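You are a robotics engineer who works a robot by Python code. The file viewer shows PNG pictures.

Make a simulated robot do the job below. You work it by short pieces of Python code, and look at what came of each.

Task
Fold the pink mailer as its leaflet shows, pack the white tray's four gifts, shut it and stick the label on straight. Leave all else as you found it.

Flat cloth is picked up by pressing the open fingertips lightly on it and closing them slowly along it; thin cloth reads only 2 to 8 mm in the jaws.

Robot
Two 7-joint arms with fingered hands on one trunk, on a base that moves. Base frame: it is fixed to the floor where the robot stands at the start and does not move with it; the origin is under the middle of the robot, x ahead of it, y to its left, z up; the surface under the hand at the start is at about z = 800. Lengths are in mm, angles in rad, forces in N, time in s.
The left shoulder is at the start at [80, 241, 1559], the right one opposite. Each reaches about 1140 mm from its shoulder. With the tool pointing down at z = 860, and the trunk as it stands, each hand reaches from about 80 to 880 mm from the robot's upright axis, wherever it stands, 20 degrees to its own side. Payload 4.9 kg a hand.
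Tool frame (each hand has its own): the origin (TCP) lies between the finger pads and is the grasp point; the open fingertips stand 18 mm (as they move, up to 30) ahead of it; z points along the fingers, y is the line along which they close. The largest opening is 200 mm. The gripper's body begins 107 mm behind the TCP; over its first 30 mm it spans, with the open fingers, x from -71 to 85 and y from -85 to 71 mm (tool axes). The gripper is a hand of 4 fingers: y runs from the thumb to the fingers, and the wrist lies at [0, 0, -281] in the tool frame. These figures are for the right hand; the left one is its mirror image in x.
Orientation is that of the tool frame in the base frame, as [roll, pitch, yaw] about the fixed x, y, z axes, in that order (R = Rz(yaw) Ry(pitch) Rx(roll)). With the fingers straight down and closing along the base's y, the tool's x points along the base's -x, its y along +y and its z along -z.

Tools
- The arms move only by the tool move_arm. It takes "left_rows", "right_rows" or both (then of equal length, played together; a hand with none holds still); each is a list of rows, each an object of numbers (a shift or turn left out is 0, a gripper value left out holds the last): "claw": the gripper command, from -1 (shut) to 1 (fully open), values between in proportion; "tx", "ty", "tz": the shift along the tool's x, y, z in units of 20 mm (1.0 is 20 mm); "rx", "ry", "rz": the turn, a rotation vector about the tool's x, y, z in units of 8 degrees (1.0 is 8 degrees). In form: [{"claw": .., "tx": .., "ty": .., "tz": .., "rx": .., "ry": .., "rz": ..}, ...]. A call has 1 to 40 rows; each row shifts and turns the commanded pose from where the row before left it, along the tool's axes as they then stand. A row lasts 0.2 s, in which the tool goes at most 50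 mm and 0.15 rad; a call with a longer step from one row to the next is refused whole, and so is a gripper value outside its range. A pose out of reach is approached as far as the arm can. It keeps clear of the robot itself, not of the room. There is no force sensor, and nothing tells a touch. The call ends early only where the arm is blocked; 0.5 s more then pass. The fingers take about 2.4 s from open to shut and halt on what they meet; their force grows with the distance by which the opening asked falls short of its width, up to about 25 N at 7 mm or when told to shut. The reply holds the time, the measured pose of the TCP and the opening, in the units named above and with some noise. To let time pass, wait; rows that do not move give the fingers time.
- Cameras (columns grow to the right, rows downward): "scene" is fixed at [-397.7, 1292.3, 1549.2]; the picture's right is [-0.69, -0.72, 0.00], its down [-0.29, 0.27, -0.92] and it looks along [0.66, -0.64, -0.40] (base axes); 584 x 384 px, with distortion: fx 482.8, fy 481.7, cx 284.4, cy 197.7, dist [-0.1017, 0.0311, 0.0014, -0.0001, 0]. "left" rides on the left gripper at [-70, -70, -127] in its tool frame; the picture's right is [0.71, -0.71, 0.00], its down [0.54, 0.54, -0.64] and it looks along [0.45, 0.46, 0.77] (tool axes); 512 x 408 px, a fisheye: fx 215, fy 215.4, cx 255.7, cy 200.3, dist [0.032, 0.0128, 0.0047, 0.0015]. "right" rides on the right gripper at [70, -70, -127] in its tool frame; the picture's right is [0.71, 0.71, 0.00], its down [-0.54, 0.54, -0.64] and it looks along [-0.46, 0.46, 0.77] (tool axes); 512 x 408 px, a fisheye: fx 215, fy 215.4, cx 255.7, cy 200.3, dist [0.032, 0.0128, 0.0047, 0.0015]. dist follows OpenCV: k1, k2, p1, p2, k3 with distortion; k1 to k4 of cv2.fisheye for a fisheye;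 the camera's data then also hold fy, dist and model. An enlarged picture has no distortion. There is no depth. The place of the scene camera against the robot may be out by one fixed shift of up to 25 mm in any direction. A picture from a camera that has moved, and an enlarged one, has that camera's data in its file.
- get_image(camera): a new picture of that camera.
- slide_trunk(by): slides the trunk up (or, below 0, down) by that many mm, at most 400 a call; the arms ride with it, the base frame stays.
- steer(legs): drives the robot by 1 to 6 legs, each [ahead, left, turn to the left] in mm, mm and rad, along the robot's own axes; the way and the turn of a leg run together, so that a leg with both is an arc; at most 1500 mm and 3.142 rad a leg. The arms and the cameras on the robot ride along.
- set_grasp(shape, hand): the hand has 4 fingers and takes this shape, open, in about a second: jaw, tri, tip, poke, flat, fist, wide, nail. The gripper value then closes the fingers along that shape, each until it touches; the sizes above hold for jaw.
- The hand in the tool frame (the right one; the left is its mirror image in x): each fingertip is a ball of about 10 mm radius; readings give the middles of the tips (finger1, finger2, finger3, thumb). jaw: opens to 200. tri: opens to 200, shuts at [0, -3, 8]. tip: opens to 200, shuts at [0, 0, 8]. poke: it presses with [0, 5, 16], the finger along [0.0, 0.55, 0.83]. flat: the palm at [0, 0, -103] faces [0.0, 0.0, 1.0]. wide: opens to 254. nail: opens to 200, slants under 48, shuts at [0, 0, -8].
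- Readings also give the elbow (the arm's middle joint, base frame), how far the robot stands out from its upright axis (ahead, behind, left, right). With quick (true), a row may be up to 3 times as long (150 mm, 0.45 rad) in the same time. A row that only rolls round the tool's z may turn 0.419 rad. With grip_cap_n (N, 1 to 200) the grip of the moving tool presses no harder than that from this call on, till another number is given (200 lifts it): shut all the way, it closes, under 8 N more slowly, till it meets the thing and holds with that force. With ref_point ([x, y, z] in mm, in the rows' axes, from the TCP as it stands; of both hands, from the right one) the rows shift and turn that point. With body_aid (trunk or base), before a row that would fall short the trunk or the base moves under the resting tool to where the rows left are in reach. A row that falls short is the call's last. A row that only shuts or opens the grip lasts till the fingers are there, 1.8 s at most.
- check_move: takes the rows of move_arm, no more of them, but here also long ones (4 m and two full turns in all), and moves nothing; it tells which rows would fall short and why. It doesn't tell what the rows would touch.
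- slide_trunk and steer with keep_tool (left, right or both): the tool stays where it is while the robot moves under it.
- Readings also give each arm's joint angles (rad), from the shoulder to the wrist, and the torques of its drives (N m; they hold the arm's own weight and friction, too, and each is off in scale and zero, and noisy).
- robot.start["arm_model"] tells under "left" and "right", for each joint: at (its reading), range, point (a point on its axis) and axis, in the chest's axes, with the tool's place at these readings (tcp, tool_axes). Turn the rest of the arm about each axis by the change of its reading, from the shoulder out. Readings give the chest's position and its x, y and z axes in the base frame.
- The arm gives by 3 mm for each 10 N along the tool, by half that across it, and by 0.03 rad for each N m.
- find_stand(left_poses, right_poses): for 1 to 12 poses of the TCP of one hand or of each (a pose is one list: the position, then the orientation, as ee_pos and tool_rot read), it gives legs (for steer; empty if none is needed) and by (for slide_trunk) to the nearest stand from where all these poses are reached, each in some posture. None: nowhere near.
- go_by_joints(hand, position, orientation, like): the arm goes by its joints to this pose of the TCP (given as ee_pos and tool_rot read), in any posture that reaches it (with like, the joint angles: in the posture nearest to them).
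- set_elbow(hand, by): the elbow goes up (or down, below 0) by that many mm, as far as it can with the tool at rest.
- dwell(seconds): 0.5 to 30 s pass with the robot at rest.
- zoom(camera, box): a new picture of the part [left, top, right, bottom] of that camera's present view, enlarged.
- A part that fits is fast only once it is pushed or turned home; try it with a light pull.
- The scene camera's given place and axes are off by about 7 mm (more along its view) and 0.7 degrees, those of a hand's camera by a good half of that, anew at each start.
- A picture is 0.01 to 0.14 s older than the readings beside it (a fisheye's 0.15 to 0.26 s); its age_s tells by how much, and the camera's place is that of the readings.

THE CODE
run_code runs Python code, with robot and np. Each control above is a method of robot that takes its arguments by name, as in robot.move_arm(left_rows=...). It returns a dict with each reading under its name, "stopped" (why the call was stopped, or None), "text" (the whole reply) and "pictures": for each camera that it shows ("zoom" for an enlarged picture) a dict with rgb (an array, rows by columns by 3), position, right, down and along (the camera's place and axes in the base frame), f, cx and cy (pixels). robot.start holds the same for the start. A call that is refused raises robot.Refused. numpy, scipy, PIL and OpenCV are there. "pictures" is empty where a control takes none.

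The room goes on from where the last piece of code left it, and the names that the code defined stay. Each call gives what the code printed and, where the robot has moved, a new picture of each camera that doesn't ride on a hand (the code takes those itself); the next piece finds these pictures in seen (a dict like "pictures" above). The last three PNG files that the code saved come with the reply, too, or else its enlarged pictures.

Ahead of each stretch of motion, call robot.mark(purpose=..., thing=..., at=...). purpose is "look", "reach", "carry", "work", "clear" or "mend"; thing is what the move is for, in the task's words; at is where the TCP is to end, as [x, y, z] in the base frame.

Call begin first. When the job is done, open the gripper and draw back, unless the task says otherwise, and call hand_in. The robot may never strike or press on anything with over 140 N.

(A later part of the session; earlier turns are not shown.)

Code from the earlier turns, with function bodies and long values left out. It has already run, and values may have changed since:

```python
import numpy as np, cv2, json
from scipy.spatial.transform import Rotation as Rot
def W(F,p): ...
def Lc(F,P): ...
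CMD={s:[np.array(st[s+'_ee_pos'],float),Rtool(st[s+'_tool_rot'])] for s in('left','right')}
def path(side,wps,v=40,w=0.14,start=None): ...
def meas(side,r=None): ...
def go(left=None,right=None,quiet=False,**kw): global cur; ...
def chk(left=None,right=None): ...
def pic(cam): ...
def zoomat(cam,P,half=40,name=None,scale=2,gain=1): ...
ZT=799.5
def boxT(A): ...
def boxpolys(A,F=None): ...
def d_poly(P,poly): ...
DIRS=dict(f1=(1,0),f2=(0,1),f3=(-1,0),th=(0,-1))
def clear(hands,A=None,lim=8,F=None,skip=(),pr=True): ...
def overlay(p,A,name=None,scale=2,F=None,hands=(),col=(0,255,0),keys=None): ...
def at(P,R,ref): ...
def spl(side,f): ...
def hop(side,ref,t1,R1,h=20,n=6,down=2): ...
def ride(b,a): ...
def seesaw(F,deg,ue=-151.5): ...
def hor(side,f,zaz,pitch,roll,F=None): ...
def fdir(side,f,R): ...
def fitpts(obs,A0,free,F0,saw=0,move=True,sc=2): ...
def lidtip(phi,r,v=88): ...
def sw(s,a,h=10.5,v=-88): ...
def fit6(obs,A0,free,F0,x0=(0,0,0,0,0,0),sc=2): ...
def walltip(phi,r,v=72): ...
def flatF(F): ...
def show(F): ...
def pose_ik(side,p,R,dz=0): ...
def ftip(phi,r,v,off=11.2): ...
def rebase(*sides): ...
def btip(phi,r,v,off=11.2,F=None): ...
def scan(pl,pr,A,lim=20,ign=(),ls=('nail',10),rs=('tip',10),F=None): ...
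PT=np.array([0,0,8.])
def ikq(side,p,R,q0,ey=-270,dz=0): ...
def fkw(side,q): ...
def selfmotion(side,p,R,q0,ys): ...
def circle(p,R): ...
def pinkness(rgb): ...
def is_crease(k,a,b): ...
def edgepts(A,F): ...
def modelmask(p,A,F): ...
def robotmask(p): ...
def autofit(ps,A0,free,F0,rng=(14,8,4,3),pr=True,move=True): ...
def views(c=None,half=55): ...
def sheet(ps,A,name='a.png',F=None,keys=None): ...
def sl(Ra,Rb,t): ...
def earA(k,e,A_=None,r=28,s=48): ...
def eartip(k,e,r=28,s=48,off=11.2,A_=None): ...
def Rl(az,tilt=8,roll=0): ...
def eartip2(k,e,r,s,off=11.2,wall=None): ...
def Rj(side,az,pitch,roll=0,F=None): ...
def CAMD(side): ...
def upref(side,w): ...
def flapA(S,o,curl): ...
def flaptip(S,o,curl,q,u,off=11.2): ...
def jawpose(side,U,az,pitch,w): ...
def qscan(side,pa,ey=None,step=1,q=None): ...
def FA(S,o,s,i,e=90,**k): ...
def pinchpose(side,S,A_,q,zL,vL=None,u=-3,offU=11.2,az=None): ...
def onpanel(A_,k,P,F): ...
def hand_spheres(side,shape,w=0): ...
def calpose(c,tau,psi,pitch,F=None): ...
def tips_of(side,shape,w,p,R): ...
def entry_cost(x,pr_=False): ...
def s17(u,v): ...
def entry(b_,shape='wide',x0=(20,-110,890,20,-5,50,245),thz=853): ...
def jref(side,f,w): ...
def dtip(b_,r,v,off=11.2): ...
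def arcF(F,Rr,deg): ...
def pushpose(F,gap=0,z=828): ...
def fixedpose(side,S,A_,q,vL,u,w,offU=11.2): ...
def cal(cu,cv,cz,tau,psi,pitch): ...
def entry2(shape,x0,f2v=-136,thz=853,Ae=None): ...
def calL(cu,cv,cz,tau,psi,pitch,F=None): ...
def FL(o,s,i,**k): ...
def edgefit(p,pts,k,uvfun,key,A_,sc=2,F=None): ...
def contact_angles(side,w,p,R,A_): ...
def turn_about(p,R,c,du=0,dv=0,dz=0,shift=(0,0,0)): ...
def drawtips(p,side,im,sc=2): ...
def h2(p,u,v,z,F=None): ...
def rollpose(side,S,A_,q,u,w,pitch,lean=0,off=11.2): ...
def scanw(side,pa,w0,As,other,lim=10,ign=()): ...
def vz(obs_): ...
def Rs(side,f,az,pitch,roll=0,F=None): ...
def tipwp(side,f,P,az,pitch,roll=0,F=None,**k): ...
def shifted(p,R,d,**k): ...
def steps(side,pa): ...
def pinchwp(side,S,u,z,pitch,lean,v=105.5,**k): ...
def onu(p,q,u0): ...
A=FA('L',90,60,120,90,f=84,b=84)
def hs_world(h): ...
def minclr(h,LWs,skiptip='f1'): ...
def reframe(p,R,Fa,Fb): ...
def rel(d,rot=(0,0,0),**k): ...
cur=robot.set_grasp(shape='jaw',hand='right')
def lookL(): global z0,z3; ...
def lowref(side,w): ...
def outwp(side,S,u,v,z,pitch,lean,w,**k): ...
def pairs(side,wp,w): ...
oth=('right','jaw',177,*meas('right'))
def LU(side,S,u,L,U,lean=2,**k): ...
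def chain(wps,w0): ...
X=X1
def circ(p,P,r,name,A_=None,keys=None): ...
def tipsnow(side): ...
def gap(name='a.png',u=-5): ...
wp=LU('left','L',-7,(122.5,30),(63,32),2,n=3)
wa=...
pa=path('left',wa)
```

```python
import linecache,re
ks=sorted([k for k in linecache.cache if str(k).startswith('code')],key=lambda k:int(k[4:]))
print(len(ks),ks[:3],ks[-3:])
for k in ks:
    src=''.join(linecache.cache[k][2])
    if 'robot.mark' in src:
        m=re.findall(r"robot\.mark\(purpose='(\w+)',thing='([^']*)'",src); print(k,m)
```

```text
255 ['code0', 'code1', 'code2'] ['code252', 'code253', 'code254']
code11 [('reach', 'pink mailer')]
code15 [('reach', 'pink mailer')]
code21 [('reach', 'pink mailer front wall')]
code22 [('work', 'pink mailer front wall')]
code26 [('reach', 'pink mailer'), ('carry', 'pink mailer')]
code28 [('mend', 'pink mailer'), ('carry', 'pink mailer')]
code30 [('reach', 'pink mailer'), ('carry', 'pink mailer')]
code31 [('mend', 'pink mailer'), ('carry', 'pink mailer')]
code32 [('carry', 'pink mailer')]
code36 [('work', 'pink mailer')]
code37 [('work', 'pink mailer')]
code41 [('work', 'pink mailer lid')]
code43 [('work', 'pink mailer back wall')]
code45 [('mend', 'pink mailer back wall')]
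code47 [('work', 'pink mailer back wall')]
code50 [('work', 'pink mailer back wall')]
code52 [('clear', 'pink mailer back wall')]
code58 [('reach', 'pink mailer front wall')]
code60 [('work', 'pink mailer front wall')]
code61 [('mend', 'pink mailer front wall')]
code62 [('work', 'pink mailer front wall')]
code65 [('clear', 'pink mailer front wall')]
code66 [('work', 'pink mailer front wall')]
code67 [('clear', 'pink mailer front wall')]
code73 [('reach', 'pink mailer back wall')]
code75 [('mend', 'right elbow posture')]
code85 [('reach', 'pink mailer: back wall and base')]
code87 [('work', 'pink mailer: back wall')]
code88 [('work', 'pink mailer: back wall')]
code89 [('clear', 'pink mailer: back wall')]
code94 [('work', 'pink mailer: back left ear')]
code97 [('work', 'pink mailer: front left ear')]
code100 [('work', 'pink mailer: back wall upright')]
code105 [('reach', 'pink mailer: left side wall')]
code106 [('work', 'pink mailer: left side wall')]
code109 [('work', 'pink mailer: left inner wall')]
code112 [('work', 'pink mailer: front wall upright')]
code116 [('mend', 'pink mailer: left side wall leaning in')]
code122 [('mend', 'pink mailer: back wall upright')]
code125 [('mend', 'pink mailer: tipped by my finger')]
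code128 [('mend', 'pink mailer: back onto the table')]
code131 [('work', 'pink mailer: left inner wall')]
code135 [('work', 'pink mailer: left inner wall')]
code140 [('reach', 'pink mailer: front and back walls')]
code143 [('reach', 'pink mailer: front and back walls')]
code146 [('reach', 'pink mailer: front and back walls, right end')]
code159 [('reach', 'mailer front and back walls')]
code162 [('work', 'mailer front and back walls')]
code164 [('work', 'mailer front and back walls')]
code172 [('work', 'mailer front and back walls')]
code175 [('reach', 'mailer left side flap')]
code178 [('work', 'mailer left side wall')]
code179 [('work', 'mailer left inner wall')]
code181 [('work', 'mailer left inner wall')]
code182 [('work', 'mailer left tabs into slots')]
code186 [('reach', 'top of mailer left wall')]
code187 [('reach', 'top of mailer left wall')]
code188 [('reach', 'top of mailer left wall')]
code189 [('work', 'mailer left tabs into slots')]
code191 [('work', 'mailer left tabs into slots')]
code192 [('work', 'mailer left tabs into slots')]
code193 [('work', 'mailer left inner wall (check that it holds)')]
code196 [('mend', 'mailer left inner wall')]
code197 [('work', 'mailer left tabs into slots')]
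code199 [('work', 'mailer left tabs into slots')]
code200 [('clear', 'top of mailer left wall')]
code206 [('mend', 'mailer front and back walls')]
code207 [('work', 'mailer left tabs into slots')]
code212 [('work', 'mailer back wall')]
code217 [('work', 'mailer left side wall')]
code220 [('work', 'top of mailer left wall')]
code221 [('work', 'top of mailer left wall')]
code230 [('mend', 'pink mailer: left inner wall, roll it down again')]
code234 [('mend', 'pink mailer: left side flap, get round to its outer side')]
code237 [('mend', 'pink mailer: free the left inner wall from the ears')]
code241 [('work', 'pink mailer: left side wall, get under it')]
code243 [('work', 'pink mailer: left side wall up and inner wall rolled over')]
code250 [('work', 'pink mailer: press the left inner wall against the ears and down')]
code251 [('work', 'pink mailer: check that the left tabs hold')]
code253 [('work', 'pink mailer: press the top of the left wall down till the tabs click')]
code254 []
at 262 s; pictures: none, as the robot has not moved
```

```python
A.update(oL=90,sL=90,iL=90,eFL=90,eBL=90,f=90,b=90,eFR=-4,eBR=-3)
def cw(C,t,psi,lam,**k):
    R0=np.array([[0,1,0],[1,0,0],[0,0,-1.]])
    R=X['R']@Rot.from_euler('z',psi,degrees=True).as_matrix()@Rot.from_euler('y',-lam,degrees=True).as_matrix()@Rot.from_euler('x',t,degrees=True).as_matrix()@R0
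    return dict(p=at(W(X,[C[0],C[1],ZT+C[2]]),R,PT),R=R,ref=PT,**k)
print(PT)
def earang(k,P,off=12.4):
    # ear angle at which the ear's mid-plane lies off behind ball centre P (box frame)
    du=66.5-abs(P[0]) if (P[0]>0)==(k[1]=='B') else 66.5+abs(P[0]); dv=-P[1]-105.5
    return np.degrees(np.arctan2(du,dv)+np.arcsin(min(1,off/np.hypot(du,dv)))), np.sqrt(max(0,du*du+dv*dv-off*off))
othL=('left','jaw',64,*meas('left'))
def rep(side,wps,oth,Af=None,lim=6):
    for wp in wps:
        w=wp['g']; t=pairs(side,wp,w); A_=Af(t) if Af else A
        o=clear([(side,'jaw',w,wp['p'],wp['R']),oth],A_,lim=lim,pr=False); o=[x for x in o if not x[1].startswith(oth[0][0]+':')]
        print(round(w),t,{k:round(A_[k]) for k in A_ if A_[k]!=A.get(k)},'\n    ',o[:6])
def Ae(t):
    return dict(A,eFR=max(-4,earang('eFR',t['th'])[0]),eBR=max(-3,earang('eBR',t['f2'])[0]))
wa=[cw((4,-135,66),24,-8,16,g=196),cw((0,-157,52),22,-3,4,g=180),cw((0,-157,48),26,-3,3,g=130),cw((0,-151,46),36,-4,3,g=85),cw((0,-140,44),48,-5,3,g=50),
    cw((0,-118,43),55,-6,3,g=46),cw((0,-95,43),58,-6,3,g=46),cw((0,-75,43),58,-6,3,g=46)]
print(Lc(X,meas('right')[0]+meas('right')[1]@PT), Rot.from_matrix(X['R'].T@CMD['right'][1]@np.array([[0,1,0],[1,0,0],[0,0,-1.]])).as_euler('xyz',degrees=True))
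rep('right',wa,othL,Ae)
```

```text
[0. 0. 8.]
[  10.81861926 -105.23891898  860.7218131 ] [ 31.23511751 -22.14843804 -18.70876888]
196 {'f1': [5.7, -35.6, 108.2], 'f2': [106.8, -149.4, 95.8], 'f3': [2.3, -234.4, 23.8], 'th': [-98.8, -120.6, 36.2]} {} 
     [(4.1, 'r:f2.prox', 'dR')]
180 {'f1': [2.2, -64.3, 89.4], 'f2': [99.6, -162.2, 59.0], 'f3': [-2.2, -249.7, 14.6], 'th': [-99.6, -151.8, 45.0]} {} 
     [(4.6, 'r:f3.tip', 'table'), (5.9, 'r:f3.tip', 'iR')]
130 {'f1': [1.8, -89.6, 80.8], 'f2': [74.8, -160.9, 51.9], 'f3': [-1.8, -224.4, 15.2], 'th': [-74.8, -153.1, 44.1]} {'eFR': 5, 'eBR': 4} 
     [(1.2, 'r:th.tip', 'eFR'), (1.4, 'r:f2.tip', 'eBR'), (2.9, 'r:f3.tip', 'iR'), (5.2, 'r:f3.tip', 'table')]
85 {'f1': [1.4, -108.5, 76.8], 'f2': [52.3, -154.7, 48.7], 'f3': [-1.4, -193.5, 15.2], 'th': [-52.3, -147.3, 43.3]} {'eFR': 35, 'eBR': 30} 
     [(1.2, 'r:f2.tip', 'eBR'), (1.3, 'r:th.tip', 'eFR'), (2.9, 'r:f3.tip', 'iR'), (5.2, 'r:f3.tip', 'table')]
50 {'f1': [0.7, -116.6, 70.0], 'f2': [34.8, -143.0, 45.8], 'f3': [-0.7, -163.4, 18.0], 'th': [-34.8, -137.0, 42.2]} {'eFR': 61, 'eBR': 55} 
     [(1.2, 'r:th.tip', 'eFR'), (1.3, 'r:f2.tip', 'eBR'), (5.7, 'r:f3.tip', 'oR')]
46 {'f1': [0.6, -99.0, 70.0], 'f2': [32.8, -121.4, 44.7], 'f3': [-0.6, -137.0, 16.0], 'th': [-32.8, -114.6, 41.3]} {'eFR': 96, 'eBR': 84} 
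     [(0.2, 'r:f3.prox', 'iR'), (1.2, 'r:th.tip', 'eFR'), (1.3, 'r:f2.tip', 'eBR'), (2.2, 'r:f3.mid', 'sR'), (2.5, 'r:f3.prox', 'table'), (2.9, 'r:f3.mid', 'oR')]
46 {'f1': [0.4, -77.5, 70.9], 'f2': [32.8, -98.4, 44.7], 'f3': [-0.4, -112.5, 15.1], 'th': [-32.8, -91.6, 41.3]} {'eFR': 132, 'eBR': 123} 
     [(-4.1, 'r:f3.prox', 'sR'), (-4.0, 'r:f3.prox', 'iR'), (-3.0, 'r:f3.mid', 'oR'), (-1.8, 'r:f3.prox', 'table'), (0.3, 'r:th.mid', 'f'), (0.7, 'r:th.mid', 'eFR')]
46 {'f1': [0.4, -57.5, 70.9], 'f2': [32.8, -78.4, 44.7], 'f3': [-0.4, -92.5, 15.1], 'th': [-32.8, -71.6, 41.3]} {'eFR': 150, 'eBR': 145} 
     [(-12.4, 'r:th.mid', 'eFR'), (-11.8, 'r:th.mid', 'f'), (-7.3, 'r:f2.prox', 'dR'), (-4.1, 'r:f3.prox', 'oR'), (-1.8, 'r:f3.prox', 'table'), (0.8, 'r:f2.mid', 'b')]
at 262 s; pictures: none, as the robot has not moved
```

```python
from scipy.optimize import minimize
def evalw(x):
    wp=cw(x[:3],x[3],x[4],x[5],g=x[6]); t=pairs('right',wp,x[6]); A_=Ae(t)
    o=clear([('right','jaw',x[6],wp['p'],wp['R']),othL],A_,lim=12,pr=False)
    o=[a for a in o if not a[1].startswith('l:') and not (a[1] in('r:th.tip','r:f2.tip') and a[2] in('eFR','eBR'))]
    return wp,t,A_,o
def tipsraw(side,wp,w):
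    S,N=hand_spheres(side,'jaw',w); return {n[:2]:Lc(X,wp['R']@S[i,:3]+wp['p'])-[0,0,ZT] for i,n in enumerate(N) if n.endswith('.tip')}
def minclear(side,w,wp,A_,oth,ign=()):
    S,N=hand_spheres(side,'jaw',w); P=S[:,:3]@wp['R'].T+wp['p']; N=np.array(N); best=[]
    for k,poly in boxpolys(A_,X).items():
        m=np.array([(n.split('.')[0] if '.' in n else n,k) not in ign or not n.endswith(('tip','dist')) for n in N])
        d=(d_poly(P,poly)-S[:,3])[m]; best.append(d.min()-1.15)
    best.append((P[:,2]-S[:,3]-ZT).min())
    S2,_=hand_spheres(oth[0],oth[1],oth[2]); Q=S2[:,:3]@oth[4].T+oth[3]
    best.append((np.linalg.norm(P[:,None]-Q[None],axis=2)-S[:,3,None]-S2[None,:,3]).min()-8)
    return np.array(best)
def cost(x,et):
    wp=cw(x[:3],x[3],x[4],x[5]); t=tipsraw('right',wp,x[6]); eF,sF=earang('eFR',t['th']); eB,sB=earang('eBR',t['f2'])
    c=minclear('right',x[6],wp,dict(A,eFR=eF,eBR=eB),othL,ign=(('th','eFR'),('f2','eBR')))
    return (np.minimum(c-3,0)**2).sum()+0.05*((eF-et)**2+(eB-et)**2)+sum(max(0,t[k][2]-(50 if s_<42 else 46))**2+max(0,24-s_)**2+max(0,s_-52)**2 for k,s_ in(('th',sF),('f2',sB)))+0.003*(x[4]**2+x[5]**2)
for x0 in ([0,-85,45,40,-6,5,50],[0,-95,45,45,0,5,60]):
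    r=minimize(cost,x0,args=(142,),method='Nelder-Mead',options=dict(maxfev=900,xatol=.3,fatol=.02,initial_simplex=np.vstack([x0,x0+np.diag([4,6,4,8,5,5,10])])))
    print(r.x.round(1),round(r.fun,1)); wp,t,A_,o=evalw(r.x); print(t,round(A_['eFR']),round(A_['eBR']),o[:8])
```

```text
[ -0.6 -83.1  41.1  58.7  -2.1   4.9  15.3] 22.0
{'f1': [-1.6, -73.9, 56.1], 'f2': [16.9, -83.7, 42.6], 'f3': [0.3, -92.3, 26.1], 'th': [-18.2, -82.4, 39.6]} 129 127 [(3.2, 'r:f2.prox', 'dR'), (3.6, 'r:f3.prox', 'oR'), (3.6, 'r:th.mid', 'f'), (5.9, 'r:f3.prox', 'table'), (9.4, 'r:f3.prox', 'sR')]
[  5.4 -90.5  43.4  52.3  -7.7 -12.   48.1] 8.5
{'f1': [13.7, -70.6, 69.8], 'f2': [38.4, -95.0, 36.4], 'f3': [-3.0, -110.4, 17.1], 'th': [-27.6, -86.0, 50.5]} 133 135 [(3.8, 'r:f2.mid', 'b'), (4.6, 'r:f3.prox', 'sR'), (4.8, 'r:f3.tip', 'oR'), (4.9, 'r:f3.prox', 'iR'), (4.9, 'r:f3.tip', 'base'), (6.9, 'r:f3.prox', 'table'), (8.0, 'r:th.mid', 'f'), (10.2, 'r:f2.mid', 'dR')]
at 262 s; pictures: none, as the robot has not moved
```

```python
wa=[outwp('left','L',-13,106,85,86,1,64,n=2),outwp('left','L',-12,126,78,77,1,58,n=2,g=58,g0=64),LU('left','L',-10,(129,35),(82,53),1,n=3,g0=58)]
for wp in wa[1:]: print(round(wp['g']),pairs('left',wp,wp['g']))
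pa=path('left',wa); print(steps('left',pa)); scanw('left',pa,64,A,oth,lim=4)
robot.mark(purpose='reach',thing='pink mailer: left wall, to hold the box',at=[float(x) for x in pa[-1][0]])
go(pa,None)
z1=zoomat('left',W(X,[-6,100,820]),80,gain=1.8); overlay(z1,A,'b.png',F=X,keys=['iL','sL','oL','base','f','b'])
z3=zoomat('left',W(X,[0,100,803]),30,'a.png',gain=2.2); z5=zoomat('scene',W(X,[-5,104,850]),24,'c.png',gain=1.6)
```

```text
58 {'f1': [15.4, 72.3, 90.9], 'f2': [15.6, 126.0, 78.5], 'f3': [-39.6, 126.0, 77.5], 'th': [-39.8, 72.3, 89.9]}
51 {'f1': [14.8, 82.0, 53.4], 'f2': [15.2, 129.0, 35.4], 'f3': [-35.2, 129.0, 34.6], 'th': [-35.5, 82.0, 52.6]}
[(10, np.float64(1.0)), (10, np.float64(1.0)), (12, np.float64(4.5)), (12, np.float64(4.5)), (14, np.float64(2.7)), (14, np.float64(2.7)), (14, np.float64(2.7))]
0 64 [(-0.5, 'l:f3.tip', 'sL'), (-0.1, 'l:f3.tip', 'iL'), (0.1, 'l:f3.tip', 'oL'), (1.2, 'l:palm', 't'), (3.9, 'l:f3.tip', 'eFL')]
1 64 [(1.6, 'l:palm', 't')]
2 61 []
3 58 []
4 56 []
5 53 []
6 51 [(0.6, 'l:palm', 'dL')]
t 264.3 stopped: None
left B [-89.2 118.1 851.7] err [1.8 0.3 0.7] [ 0.4 -0.4 -0.1] w 51.2 tips [[-34.9, 0.1, 7.7], [0.5, 35.4, 7.6], [35.5, -0.6, 8.0], [0.4, -36.2, 8.2]] 
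    q [1.232, -0.257, -1.04, 1.787, 0.141, -1.606, 0.85] tq [-1.23, -2.72, -1.93, 12.16, 0.65, 0.04, 0.43] elbow [-532.  129. 1123.]
right B [-15.4 -86.  867.4] err [ 1.1 -3.1  3.8] [-1.1 -0.6  0.5] w 177.5 tips [[98.2, -0.5, 8.6], [-0.6, 98.3, 7.9], [-98.6, 0.1, 8.2], [0.9, -99.2, 7.7]] 
    q [-0.124, -0.082, 0.047, 1.71, 0.517, -1.22, -0.075] tq [-1.15, 7.37, -0.24, 9.51, 0.21, -0.62, 0.74] elbow [-530. -253. 1111.]
at 264 s; pictures: scene, b.png, a.png, c.png
```

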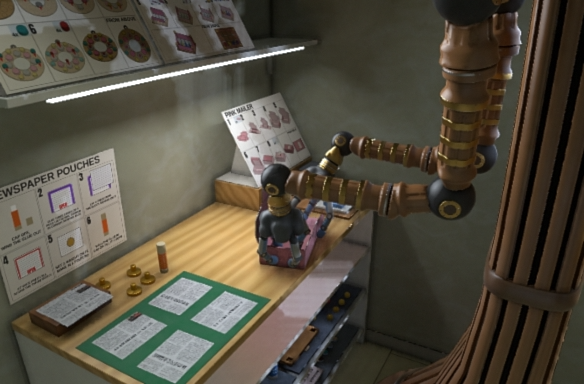

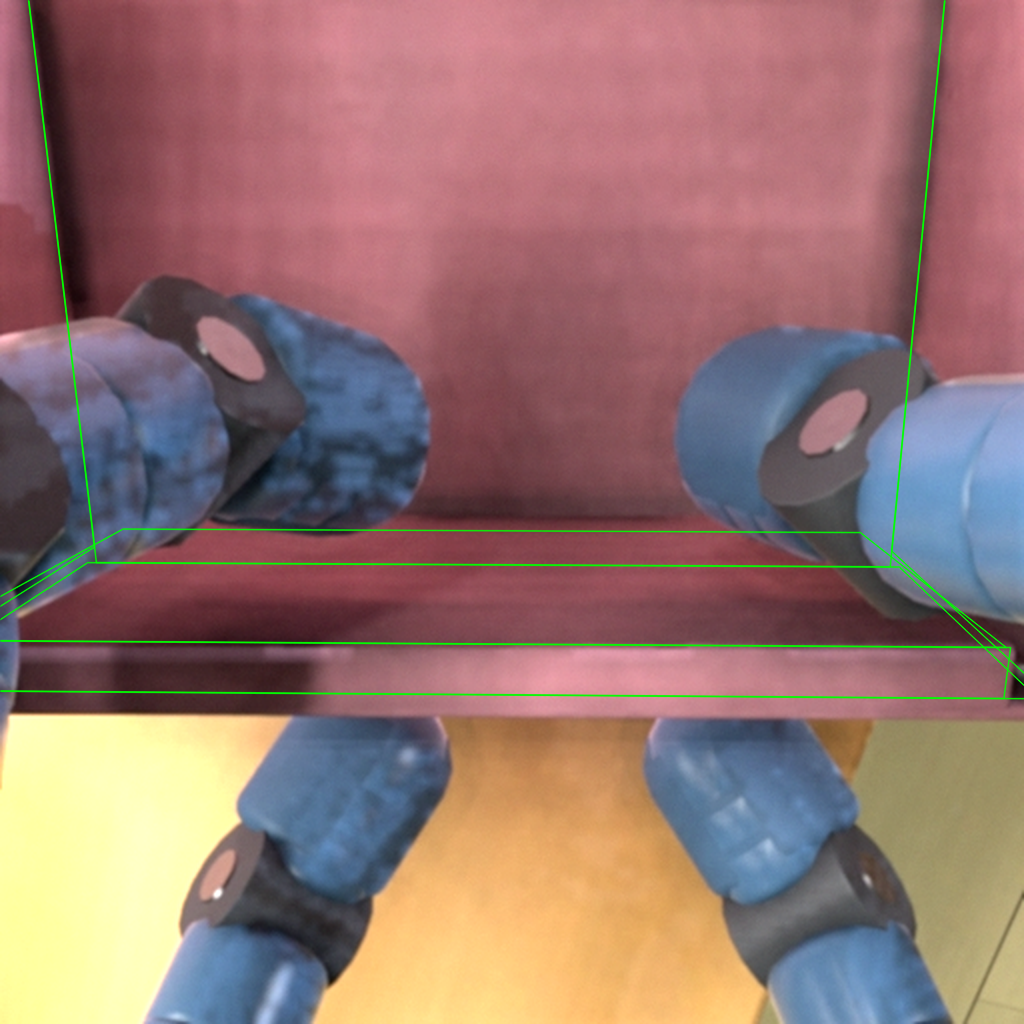

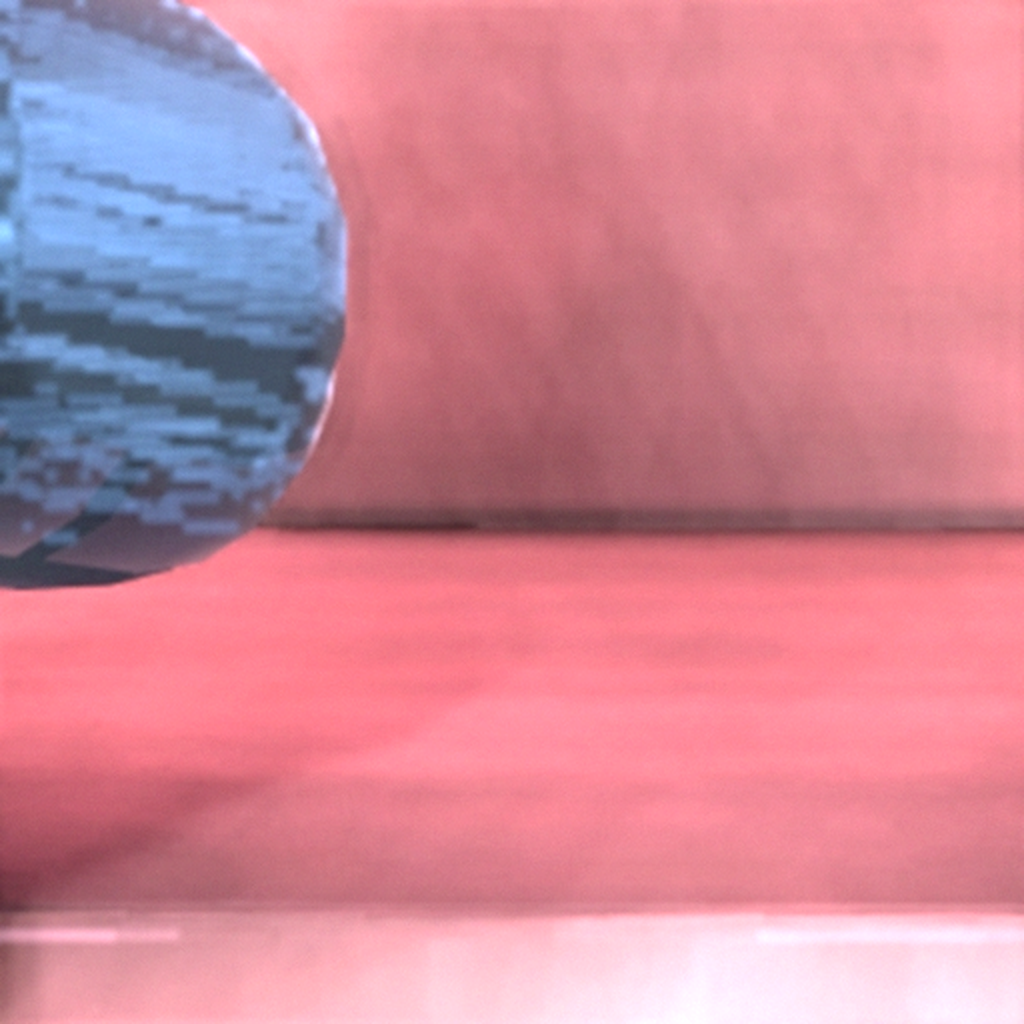

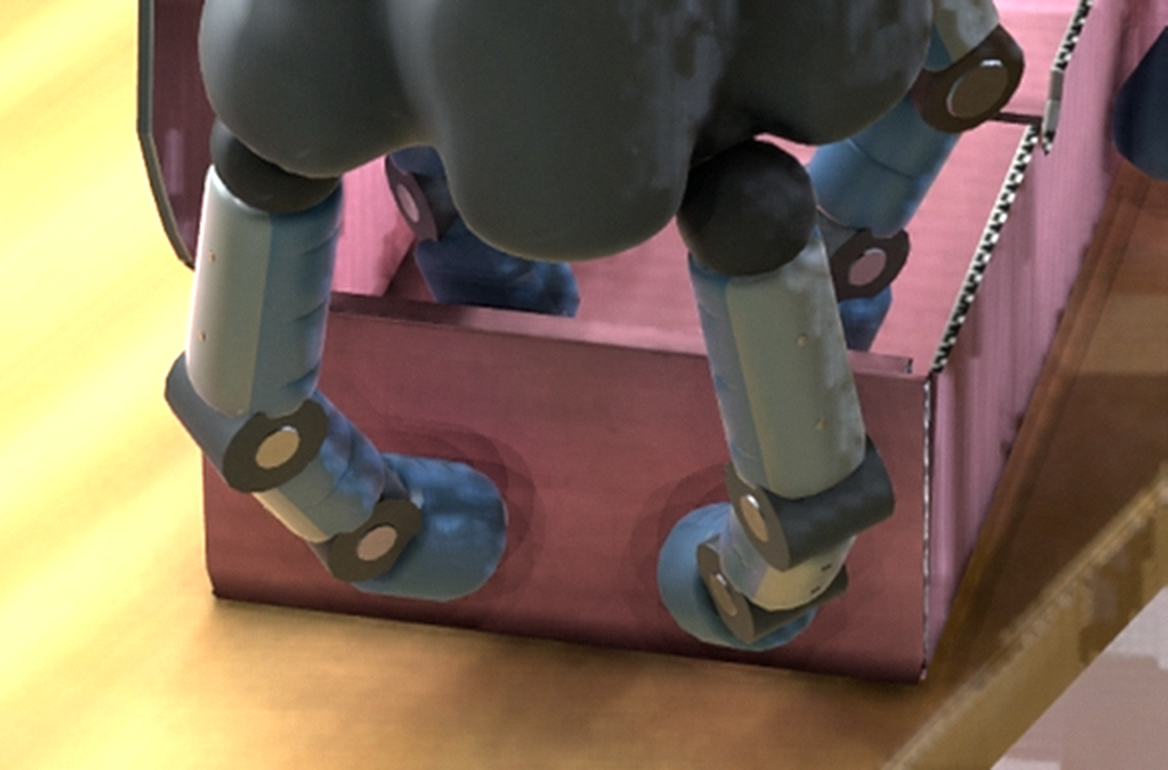

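```python
othL=('left','jaw',26,*meas('left'))
def fw(P,az,pitch,roll,w,f='f2',**k):
    R=Rj('right',az,pitch,roll); dx,dy=DIRS[f]; ref=np.array([dx*(w/2+10),dy*(w/2+10),8.])
    return dict(p=at(W(X,[P[0],P[1],ZT+P[2]]),R,ref),R=R,g=w,**k)
def Ae2(t,f0=-4,b0=-3):
    eF=max([f0]+[earang('eFR',t[k])[0] for k in('th','f3') if t[k][2]<60 and earang('eFR',t[k])[1]<60 and t[k][0]<0])
    return dict(A,eFR=eF,eBR=max(b0,earang('eBR',t['f2'])[0]))
for ro in(45,-45): print(ro,pairs('right',fw((90,-157,50),90,68,ro,160),160))
wa=[cw((4,-135,66),24,-8,16,g=196),cw((0,-157,52),22,-3,4,g=180),cw((0,-157,48),26,-3,1,g=130),cw((1,-151,46),35,-4,-2,g=85),cw((2,-140,44),45,-5,-5,g=56),
    cw((3,-120,44),50,-7,-8,g=50)]
rep('right',wa,othL,Ae2)
for wp in wa:
    M=X['R'].T@wp['R']; z=M[:,2]; az=np.degrees(np.arctan2(z[1],z[0])); pt=np.degrees(np.arcsin(-z[2])); ro=Rot.from_matrix(Rj('right',az,pt).T@wp['R']).as_rotvec(degrees=True)[2]; print(round(az),round(pt),round(ro))
```

```text
45 {'f1': [180.0, -73.6, 83.7], 'f2': [90.0, -157.0, 50.0], 'f3': [0.0, -73.6, 83.7], 'th': [90.0, 9.9, 117.4]}
-45 {'f1': [0.0, -73.6, 83.7], 'f2': [90.0, -157.0, 50.0], 'f3': [0.0, -240.4, 16.3], 'th': [-90.0, -157.0, 50.0]}
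196 {'f1': [5.7, -35.6, 108.2], 'f2': [106.8, -149.4, 95.8], 'f3': [2.3, -234.4, 23.8], 'th': [-98.8, -120.6, 36.2]} {} 
     [(4.1, 'r:f2.prox', 'dR')]
180 {'f1': [2.2, -64.3, 89.4], 'f2': [99.6, -162.2, 59.0], 'f3': [-2.2, -249.7, 14.6], 'th': [-99.6, -151.8, 45.0]} {} 
     [(4.6, 'r:f3.tip', 'table'), (5.9, 'r:f3.tip', 'iR')]
130 {'f1': [3.0, -89.7, 80.9], 'f2': [74.9, -160.9, 49.3], 'f3': [-3.0, -224.3, 15.1], 'th': [-74.9, -153.1, 46.7]} {'eFR': 5, 'eBR': 4} 
     [(1.2, 'r:f2.tip', 'eBR'), (1.2, 'r:th.tip', 'eFR'), (2.8, 'r:f3.tip', 'iR'), (5.1, 'r:f3.tip', 'table')]
85 {'f1': [5.0, -108.2, 76.1], 'f2': [53.3, -154.7, 44.2], 'f3': [-3.0, -193.8, 15.9], 'th': [-51.3, -147.3, 47.8]} {'eFR': 36, 'eBR': 29} 
     [(1.3, 'r:f2.tip', 'eBR'), (1.3, 'r:th.tip', 'eFR'), (3.6, 'r:f3.tip', 'iR'), (5.9, 'r:f3.tip', 'table')]
56 {'f1': [6.7, -113.4, 70.8], 'f2': [39.7, -143.3, 40.7], 'f3': [-2.7, -166.6, 17.2], 'th': [-35.7, -136.7, 47.3]} {'eFR': 61, 'eBR': 51} 
     [(1.3, 'r:f2.tip', 'eBR'), (1.3, 'r:th.tip', 'eFR'), (4.9, 'r:f3.tip', 'oR'), (5.7, 'r:f3.dist', 'sR')]
50 {'f1': [9.4, -98.1, 70.6], 'f2': [37.4, -124.2, 39.1], 'f3': [-3.4, -141.9, 17.4], 'th': [-31.4, -115.8, 48.9]} {'eFR': 93, 'eBR': 78} 
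     [(1.2, 'r:th.tip', 'eFR'), (1.3, 'r:f2.tip', 'eBR'), (5.1, 'r:f3.tip', 'oR')]
50 61 -80
77 68 -56
85 64 -47
89 55 -42
90 45 -38
90 40 -35
at 264 s; pictures: none, as the robot has not moved
```

```python
wb=[fw((37,-110,38),88,40,-24,54),fw((35,-98,36),86,39,-10,60),fw((33,-82,35),85,38,0,66),fw((33,-64,34),84,38,2,66),fw((33,-54,34),83,38,2,66)]
rep('right',wb,othL,Ae2,lim=8)
```

```text
54 {'f1': [16.8, -78.5, 74.6], 'f2': [37.0, -110.0, 38.0], 'f3': [-11.3, -122.0, 21.7], 'th': [-31.4, -90.6, 58.3]} {'eFR': 132, 'eBR': 106} 
     [(1.2, 'r:f2.tip', 'eBR'), (1.2, 'r:th.tip', 'eFR')]
60 {'f1': [27.6, -62.3, 79.3], 'f2': [35.0, -98.0, 36.0], 'f3': [-21.0, -100.3, 28.4], 'th': [-28.4, -64.6, 71.7]} {'eFR': 112, 'eBR': 126} 
     [(1.2, 'r:f3.tip', 'eFR'), (1.3, 'r:f2.tip', 'eBR'), (4.3, 'r:f1.prox', 'lid'), (7.0, 'r:f1.prox', 'dR')]
66 {'f1': [36.3, -44.7, 82.9], 'f2': [33.0, -82.0, 35.0], 'f3': [-27.6, -76.7, 35.0], 'th': [-24.3, -39.4, 82.9]} {'eFR': 141, 'eBR': 143} 
     [(-7.5, 'r:f1.prox', 'lid'), (-0.1, 'r:f1.prox', 'dR'), (1.2, 'r:f2.tip', 'eBR'), (1.3, 'r:f3.tip', 'eFR'), (7.8, 'r:f3.mid', 'f')]
66 {'f1': [39.0, -27.0, 81.9], 'f2': [33.0, -64.0, 34.0], 'f3': [-27.3, -56.3, 35.7], 'th': [-21.3, -19.4, 83.6]} {'eBR': 155} 
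     [(-10.5, 'r:f1.prox', 'lid'), (-5.6, 'r:f3.prox', 'eFR'), (-4.4, 'r:f3.prox', 'f'), (-2.8, 'r:palm', 'dR'), (1.2, 'r:f2.tip', 'eBR'), (7.6, 'r:f2.mid', 'b')]
66 {'f1': [39.7, -17.1, 81.9], 'f2': [33.0, -54.0, 34.0], 'f3': [-27.2, -45.3, 35.7], 'th': [-20.5, -8.4, 83.6]} {'eBR': 159} 
     [(-10.6, 'r:f1.prox', 'lid'), (-6.8, 'r:f3.prox', 'f'), (-4.6, 'r:f3.prox', 'eFR'), (-1.9, 'r:palm', 'dR'), (1.2, 'r:f2.tip', 'eBR'), (5.7, 'r:f2.prox', 'b')]
at 264 s; pictures: none, as the robot has not moved
```

```python
def cost2(x,et):
    wp=fw(x[:3],x[3],x[4],x[5],x[6]); t=tipsraw('right',wp,x[6]); eF,sF=earang('eFR',t['f3']); eB,sB=earang('eBR',t['f2'])
    c=minclear('right',x[6],wp,dict(A,eFR=eF,eBR=eB),othL,ign=(('f3','eFR'),('f2','eBR')))
    return (np.minimum(c-2,0)**2).sum()+0.08*((eF-et)**2+(eB-et)**2)+sum(max(0,t[k][2]-(50 if s_<42 else 44))**2+max(0,26-s_)**2+max(0,s_-54)**2 for k,s_ in(('f3',sF),('f2',sB)))+0.003*(x[3]-90)**2+0.001*x[5]**2
for x0 in ([28,-72,35,90,38,0,55],[30,-72,42,90,30,-10,60]):
    r=minimize(cost2,x0,args=(152,),method='Nelder-Mead',options=dict(maxfev=900,xatol=.3,fatol=.02,initial_simplex=np.vstack([x0,x0+np.diag([4,6,4,5,8,8,10])])))
    print(r.x.round(1),round(r.fun,1)); x=r.x; rep('right',[fw(x[:3],*x[3:])],othL,Ae2,lim=8)
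```

```text
[ 30.8 -66.8  37.9  88.1  23.3  -4.7  67.4] 0.3
67 {'f1': [26.5, -42.4, 94.4], 'f2': [30.8, -66.8, 37.9], 'f3': [-30.8, -66.8, 33.2], 'th': [-35.1, -42.3, 89.8]} {'eFR': 151, 'eBR': 151} 
     [(1.2, 'r:f3.tip', 'eFR'), (1.3, 'r:f2.tip', 'eBR'), (3.2, 'r:f1.prox', 'lid'), (5.1, 'r:f3.mid', 'f'), (5.2, 'r:f2.mid', 'b'), (6.4, 'r:f1.prox', 'dR')]
[ 30.2 -65.7  37.2  88.1  25.8  -4.7  65.9] 0.3
66 {'f1': [26.2, -39.2, 91.7], 'f2': [30.2, -65.7, 37.2], 'f3': [-30.3, -65.9, 32.8], 'th': [-34.4, -39.3, 87.3]} {'eFR': 151, 'eBR': 151} 
     [(1.2, 'r:f2.tip', 'eBR'), (1.2, 'r:f3.tip', 'eFR'), (3.2, 'r:f1.prox', 'lid'), (5.2, 'r:f2.mid', 'b'), (5.3, 'r:f3.mid', 'f'), (6.3, 'r:palm', 'dR')]
at 264 s; pictures: none, as the robot has not moved
```

```python
pl=path('left',[dict(g=14,g0=51,n=3),dict(n=2)])
wa=[dict(n=2),cw((6,-125,68),26,-11,18,g=196,n=2),cw((2,-147,59),23,-5,10,g=190,n=2),cw((0,-157,52),22,-3,4,g=180,n=2)]
pr=path('right',wa); print(steps('right',pr)); scanw('right',pr,177,A,othL,lim=6); chk(None,pr)
full=wa+chain([cw((0,-157,48),26,-3,1,g=130,n=4),cw((1,-151,46),35,-4,-2,g=85,n=3),cw((2,-140,44),45,-5,-5,g=56,n=2),cw((3,-120,44),50,-7,-8,g=52,n=2),
   fw((36,-110,38),89,35,-24,54,n=2),fw((33,-95,37),89,30,-12,60,n=2),fw((31,-80,37),88,27,-5,66,n=2),fw((30.2,-65.7,37.2),88,25.8,-4.7,66,n=2)],180)
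pf=path('right',full); print(steps('right',pf)); chk(None,pf)
```

```text
[(0, np.float64(0.0)), (0, np.float64(0.0)), (13, np.float64(4.4)), (13, np.float64(4.4)), (12, np.float64(5.0)), (12, np.float64(5.0)), (6, np.float64(3.2)), (6, np.float64(3.2))]
0 177 [(-11.2, 'r:f2.mid', 'dR'), (-2.3, 'r:th.tip', 'f'), (-1.9, 'r:f3.tip', 'iR'), (0.4, 'r:f3.tip', 'table'), (2.1, 'r:f3.tip', 'sR')]
1 177 [(-11.2, 'r:f2.mid', 'dR'), (-2.3, 'r:th.tip', 'f'), (-1.9, 'r:f3.tip', 'iR'), (0.4, 'r:f3.tip', 'table'), (2.1, 'r:f3.tip', 'sR')]
2 196 [(-7.9, 'r:f2.mid', 'dR'), (2.1, 'r:f3.tip', 'iR'), (4.4, 'r:f3.tip', 'table')]
3 196 [(-1.3, 'r:f2.mid', 'dR')]
4 190 []
5 190 []
6 180 []
7 180 [(4.6, 'r:f3.tip', 'table'), (5.9, 'r:f3.tip', 'iR')]
every row is in reach
right fingertips at the last pose, as now bent (base frame): [[568.0, 309.0, 887.0], [700.0, 278.0, 858.0], [661.0, 152.0, 814.0], [528.0, 182.0, 844.0]]
[(0, np.float64(0.0)), (0, np.float64(0.0)), (13, np.float64(4.4)), (13, np.float64(4.4)), (12, np.float64(5.0)), (12, np.float64(5.0)), (6, np.float64(3.2)), (6, np.float64(3.2)), (1, np.float64(1.2)), (1, np.float64(1.2)), (1, np.float64(1.2)), (1, np.float64(1.2)), (2, np.float64(3.2)), (2, np.float64(3.2)), (2, np.float64(3.2)), (5, np.float64(5.3)), (5, np.float64(5.3)), (10, np.float64(3.2)), (10, np.float64(3.2)), (9, np.float64(6.0)), (9, np.float64(6.0)), (10, np.float64(6.5)), (10, np.float64(6.5)), (9, np.float64(4.1)), (9, np.float64(4.1)), (7, np.float64(0.6)), (7, np.float64(0.6))]
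every row is in reach
right fingertips at the last pose, as now bent (base frame): [[595.0, 378.0, 929.0], [636.0, 332.0, 805.0], [519.0, 258.0, 794.0], [478.0, 304.0, 919.0]]
at 264 s; pictures: scene
```

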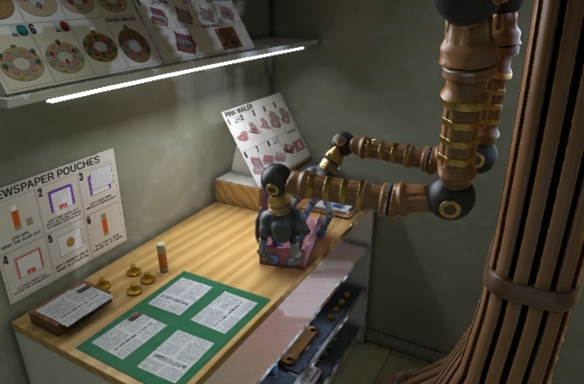

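```python
robot.mark(purpose='reach',thing='pink mailer: right ears',at=[float(x) for x in pr[-1][0]])
go(pl,pr,grip_cap_n=15)
print((Lc(X,tipsnow('left'))-[0,0,ZT]).round(1)); print((Lc(X,tipsnow('right'))-[0,0,ZT]).round(1))
pl_=pic('left'); overlay(pl_,A,'a.png',F=X); pr_=pic('right'); overlay(pr_,A,'b.png',F=X)
z5=zoomat('scene',W(X,[0,0,850]),45,gain=1.6); overlay(z5,A,'c.png',F=X)
```

```text
t 267.8 stopped: None
left B [-89.2 118.5 851.3] err [1.8 0.7 0.3] [ 0.5 -0.5  0. ] w 26.8 tips [[-18.6, -1.4, 4.3], [2.1, 16.3, 4.3], [15.3, 2.0, 5.2], [0.2, -19.1, 5.4]] 
    q [1.229, -0.262, -1.033, 1.791, 0.134, -1.606, 0.845] tq [-1.82, -4.19, -2.21, 11.43, 1.11, -0.04, 0.37] elbow [-532.  129. 1120.]
right B [ -10.3 -138.   857.1] err [-0.9  0.1 -1.8] [0.  0.2 0.3] w 179.2 tips [[93.4, 0.6, 10.2], [0.1, 91.4, 9.8], [-96.9, 0.0, 9.5], [0.4, -98.2, 9.1]] 
    q [-0.084, 0.162, 0.079, 1.496, 0.379, -1.67, -0.202] tq [-0.82, 19.02, -0.33, 15.02, 0.8, -0.49, 0.26] elbow [-419. -246. 1124.]
[[  3.3  92.   52.5]
 [  1.7 117.8  42.5]
 [-17.5 119.1  41.5]
 [-21.7  93.4  50.5]]
[[   2.8  -70.    84.5]
 [  92.8 -160.1   56.5]
 [  -0.4 -245.8   14.5]
 [ -96.4 -152.1   43.5]]
at 268 s; pictures: scene, a.png, b.png, c.png
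```

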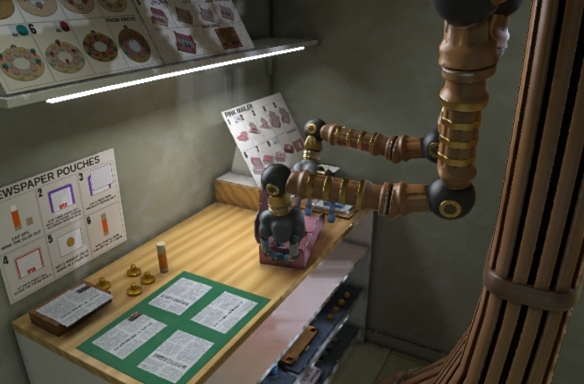

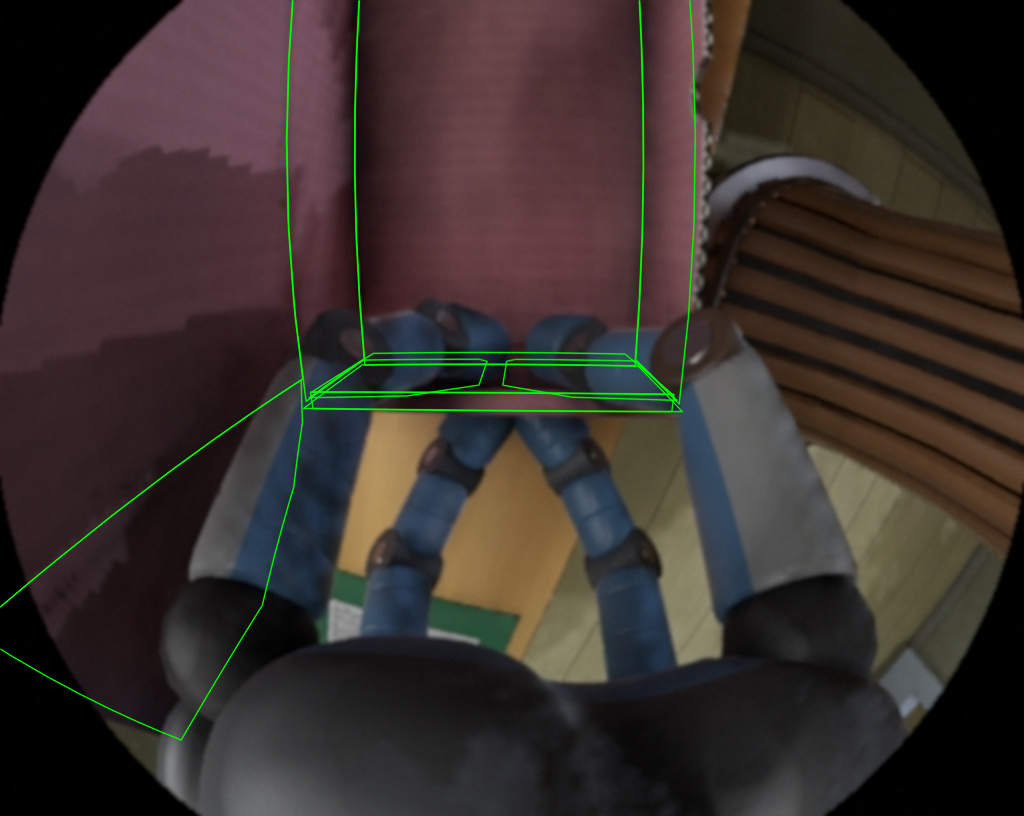

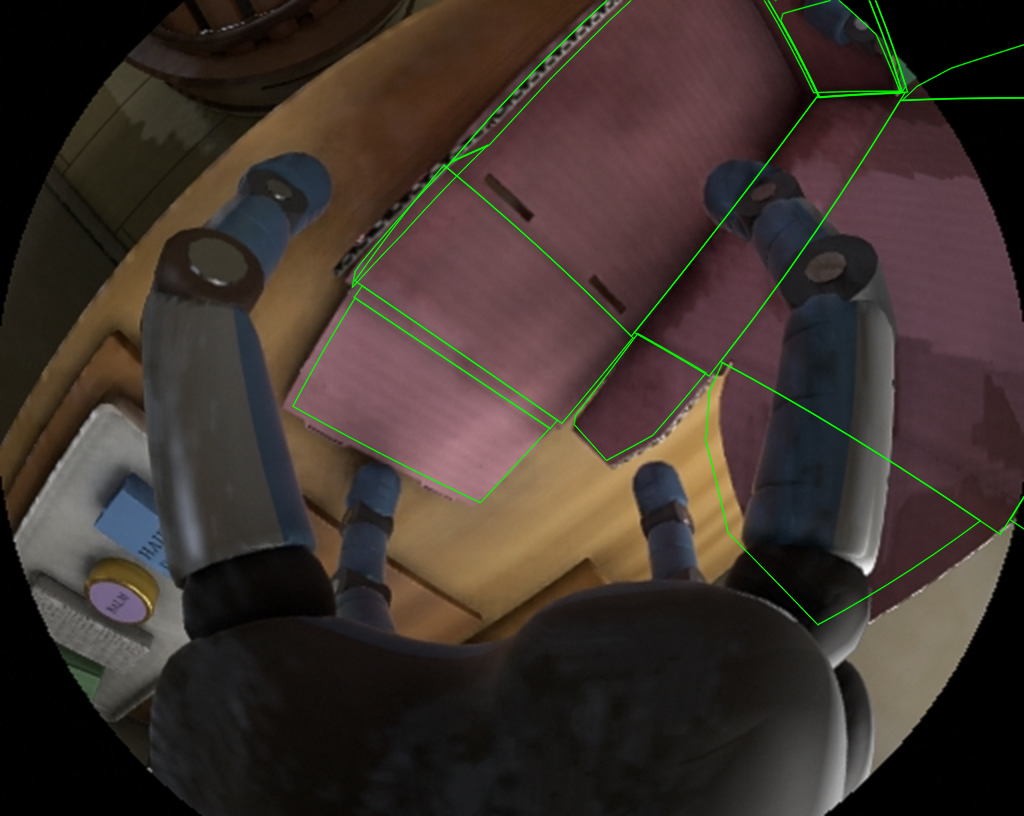

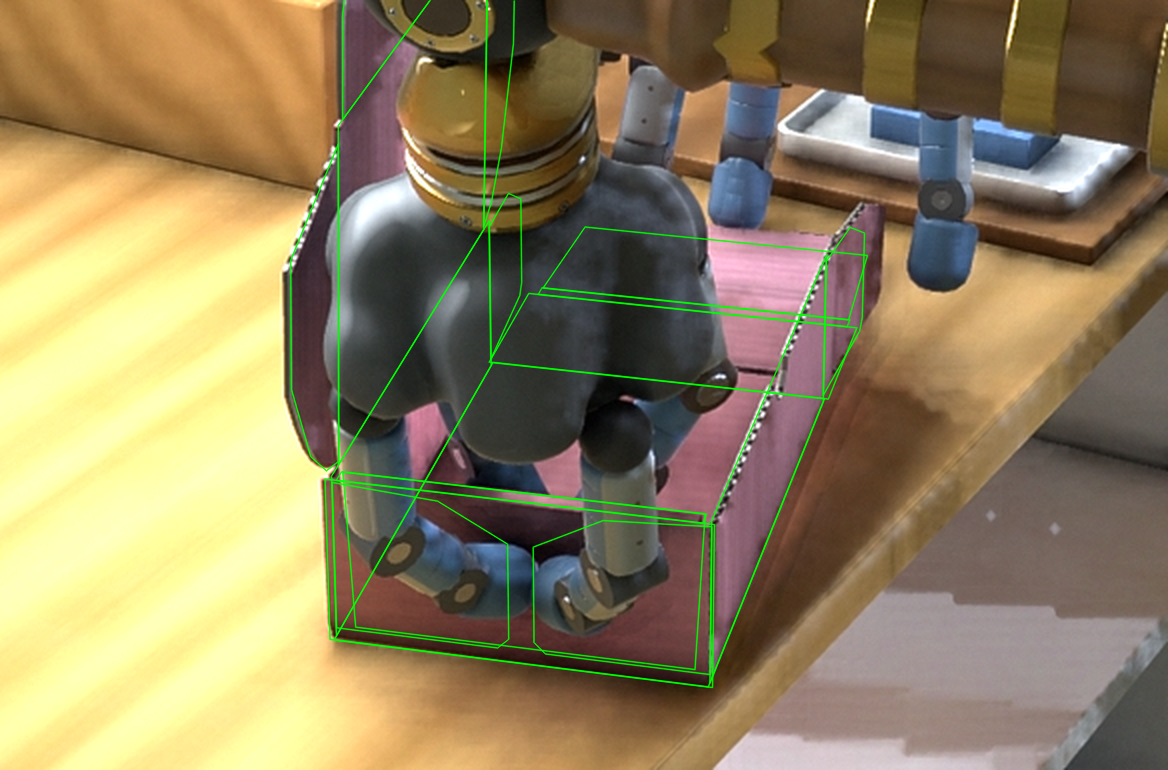

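```python
z5=zoomat('scene',W(X,[-30,-170,830]),18,'a.png',gain=1.5)
z6=zoomat('right',W(X,[0,-170,810]),100,'b.png',gain=1.5)
```

```text
at 268 s; pictures: a.png, b.png
```

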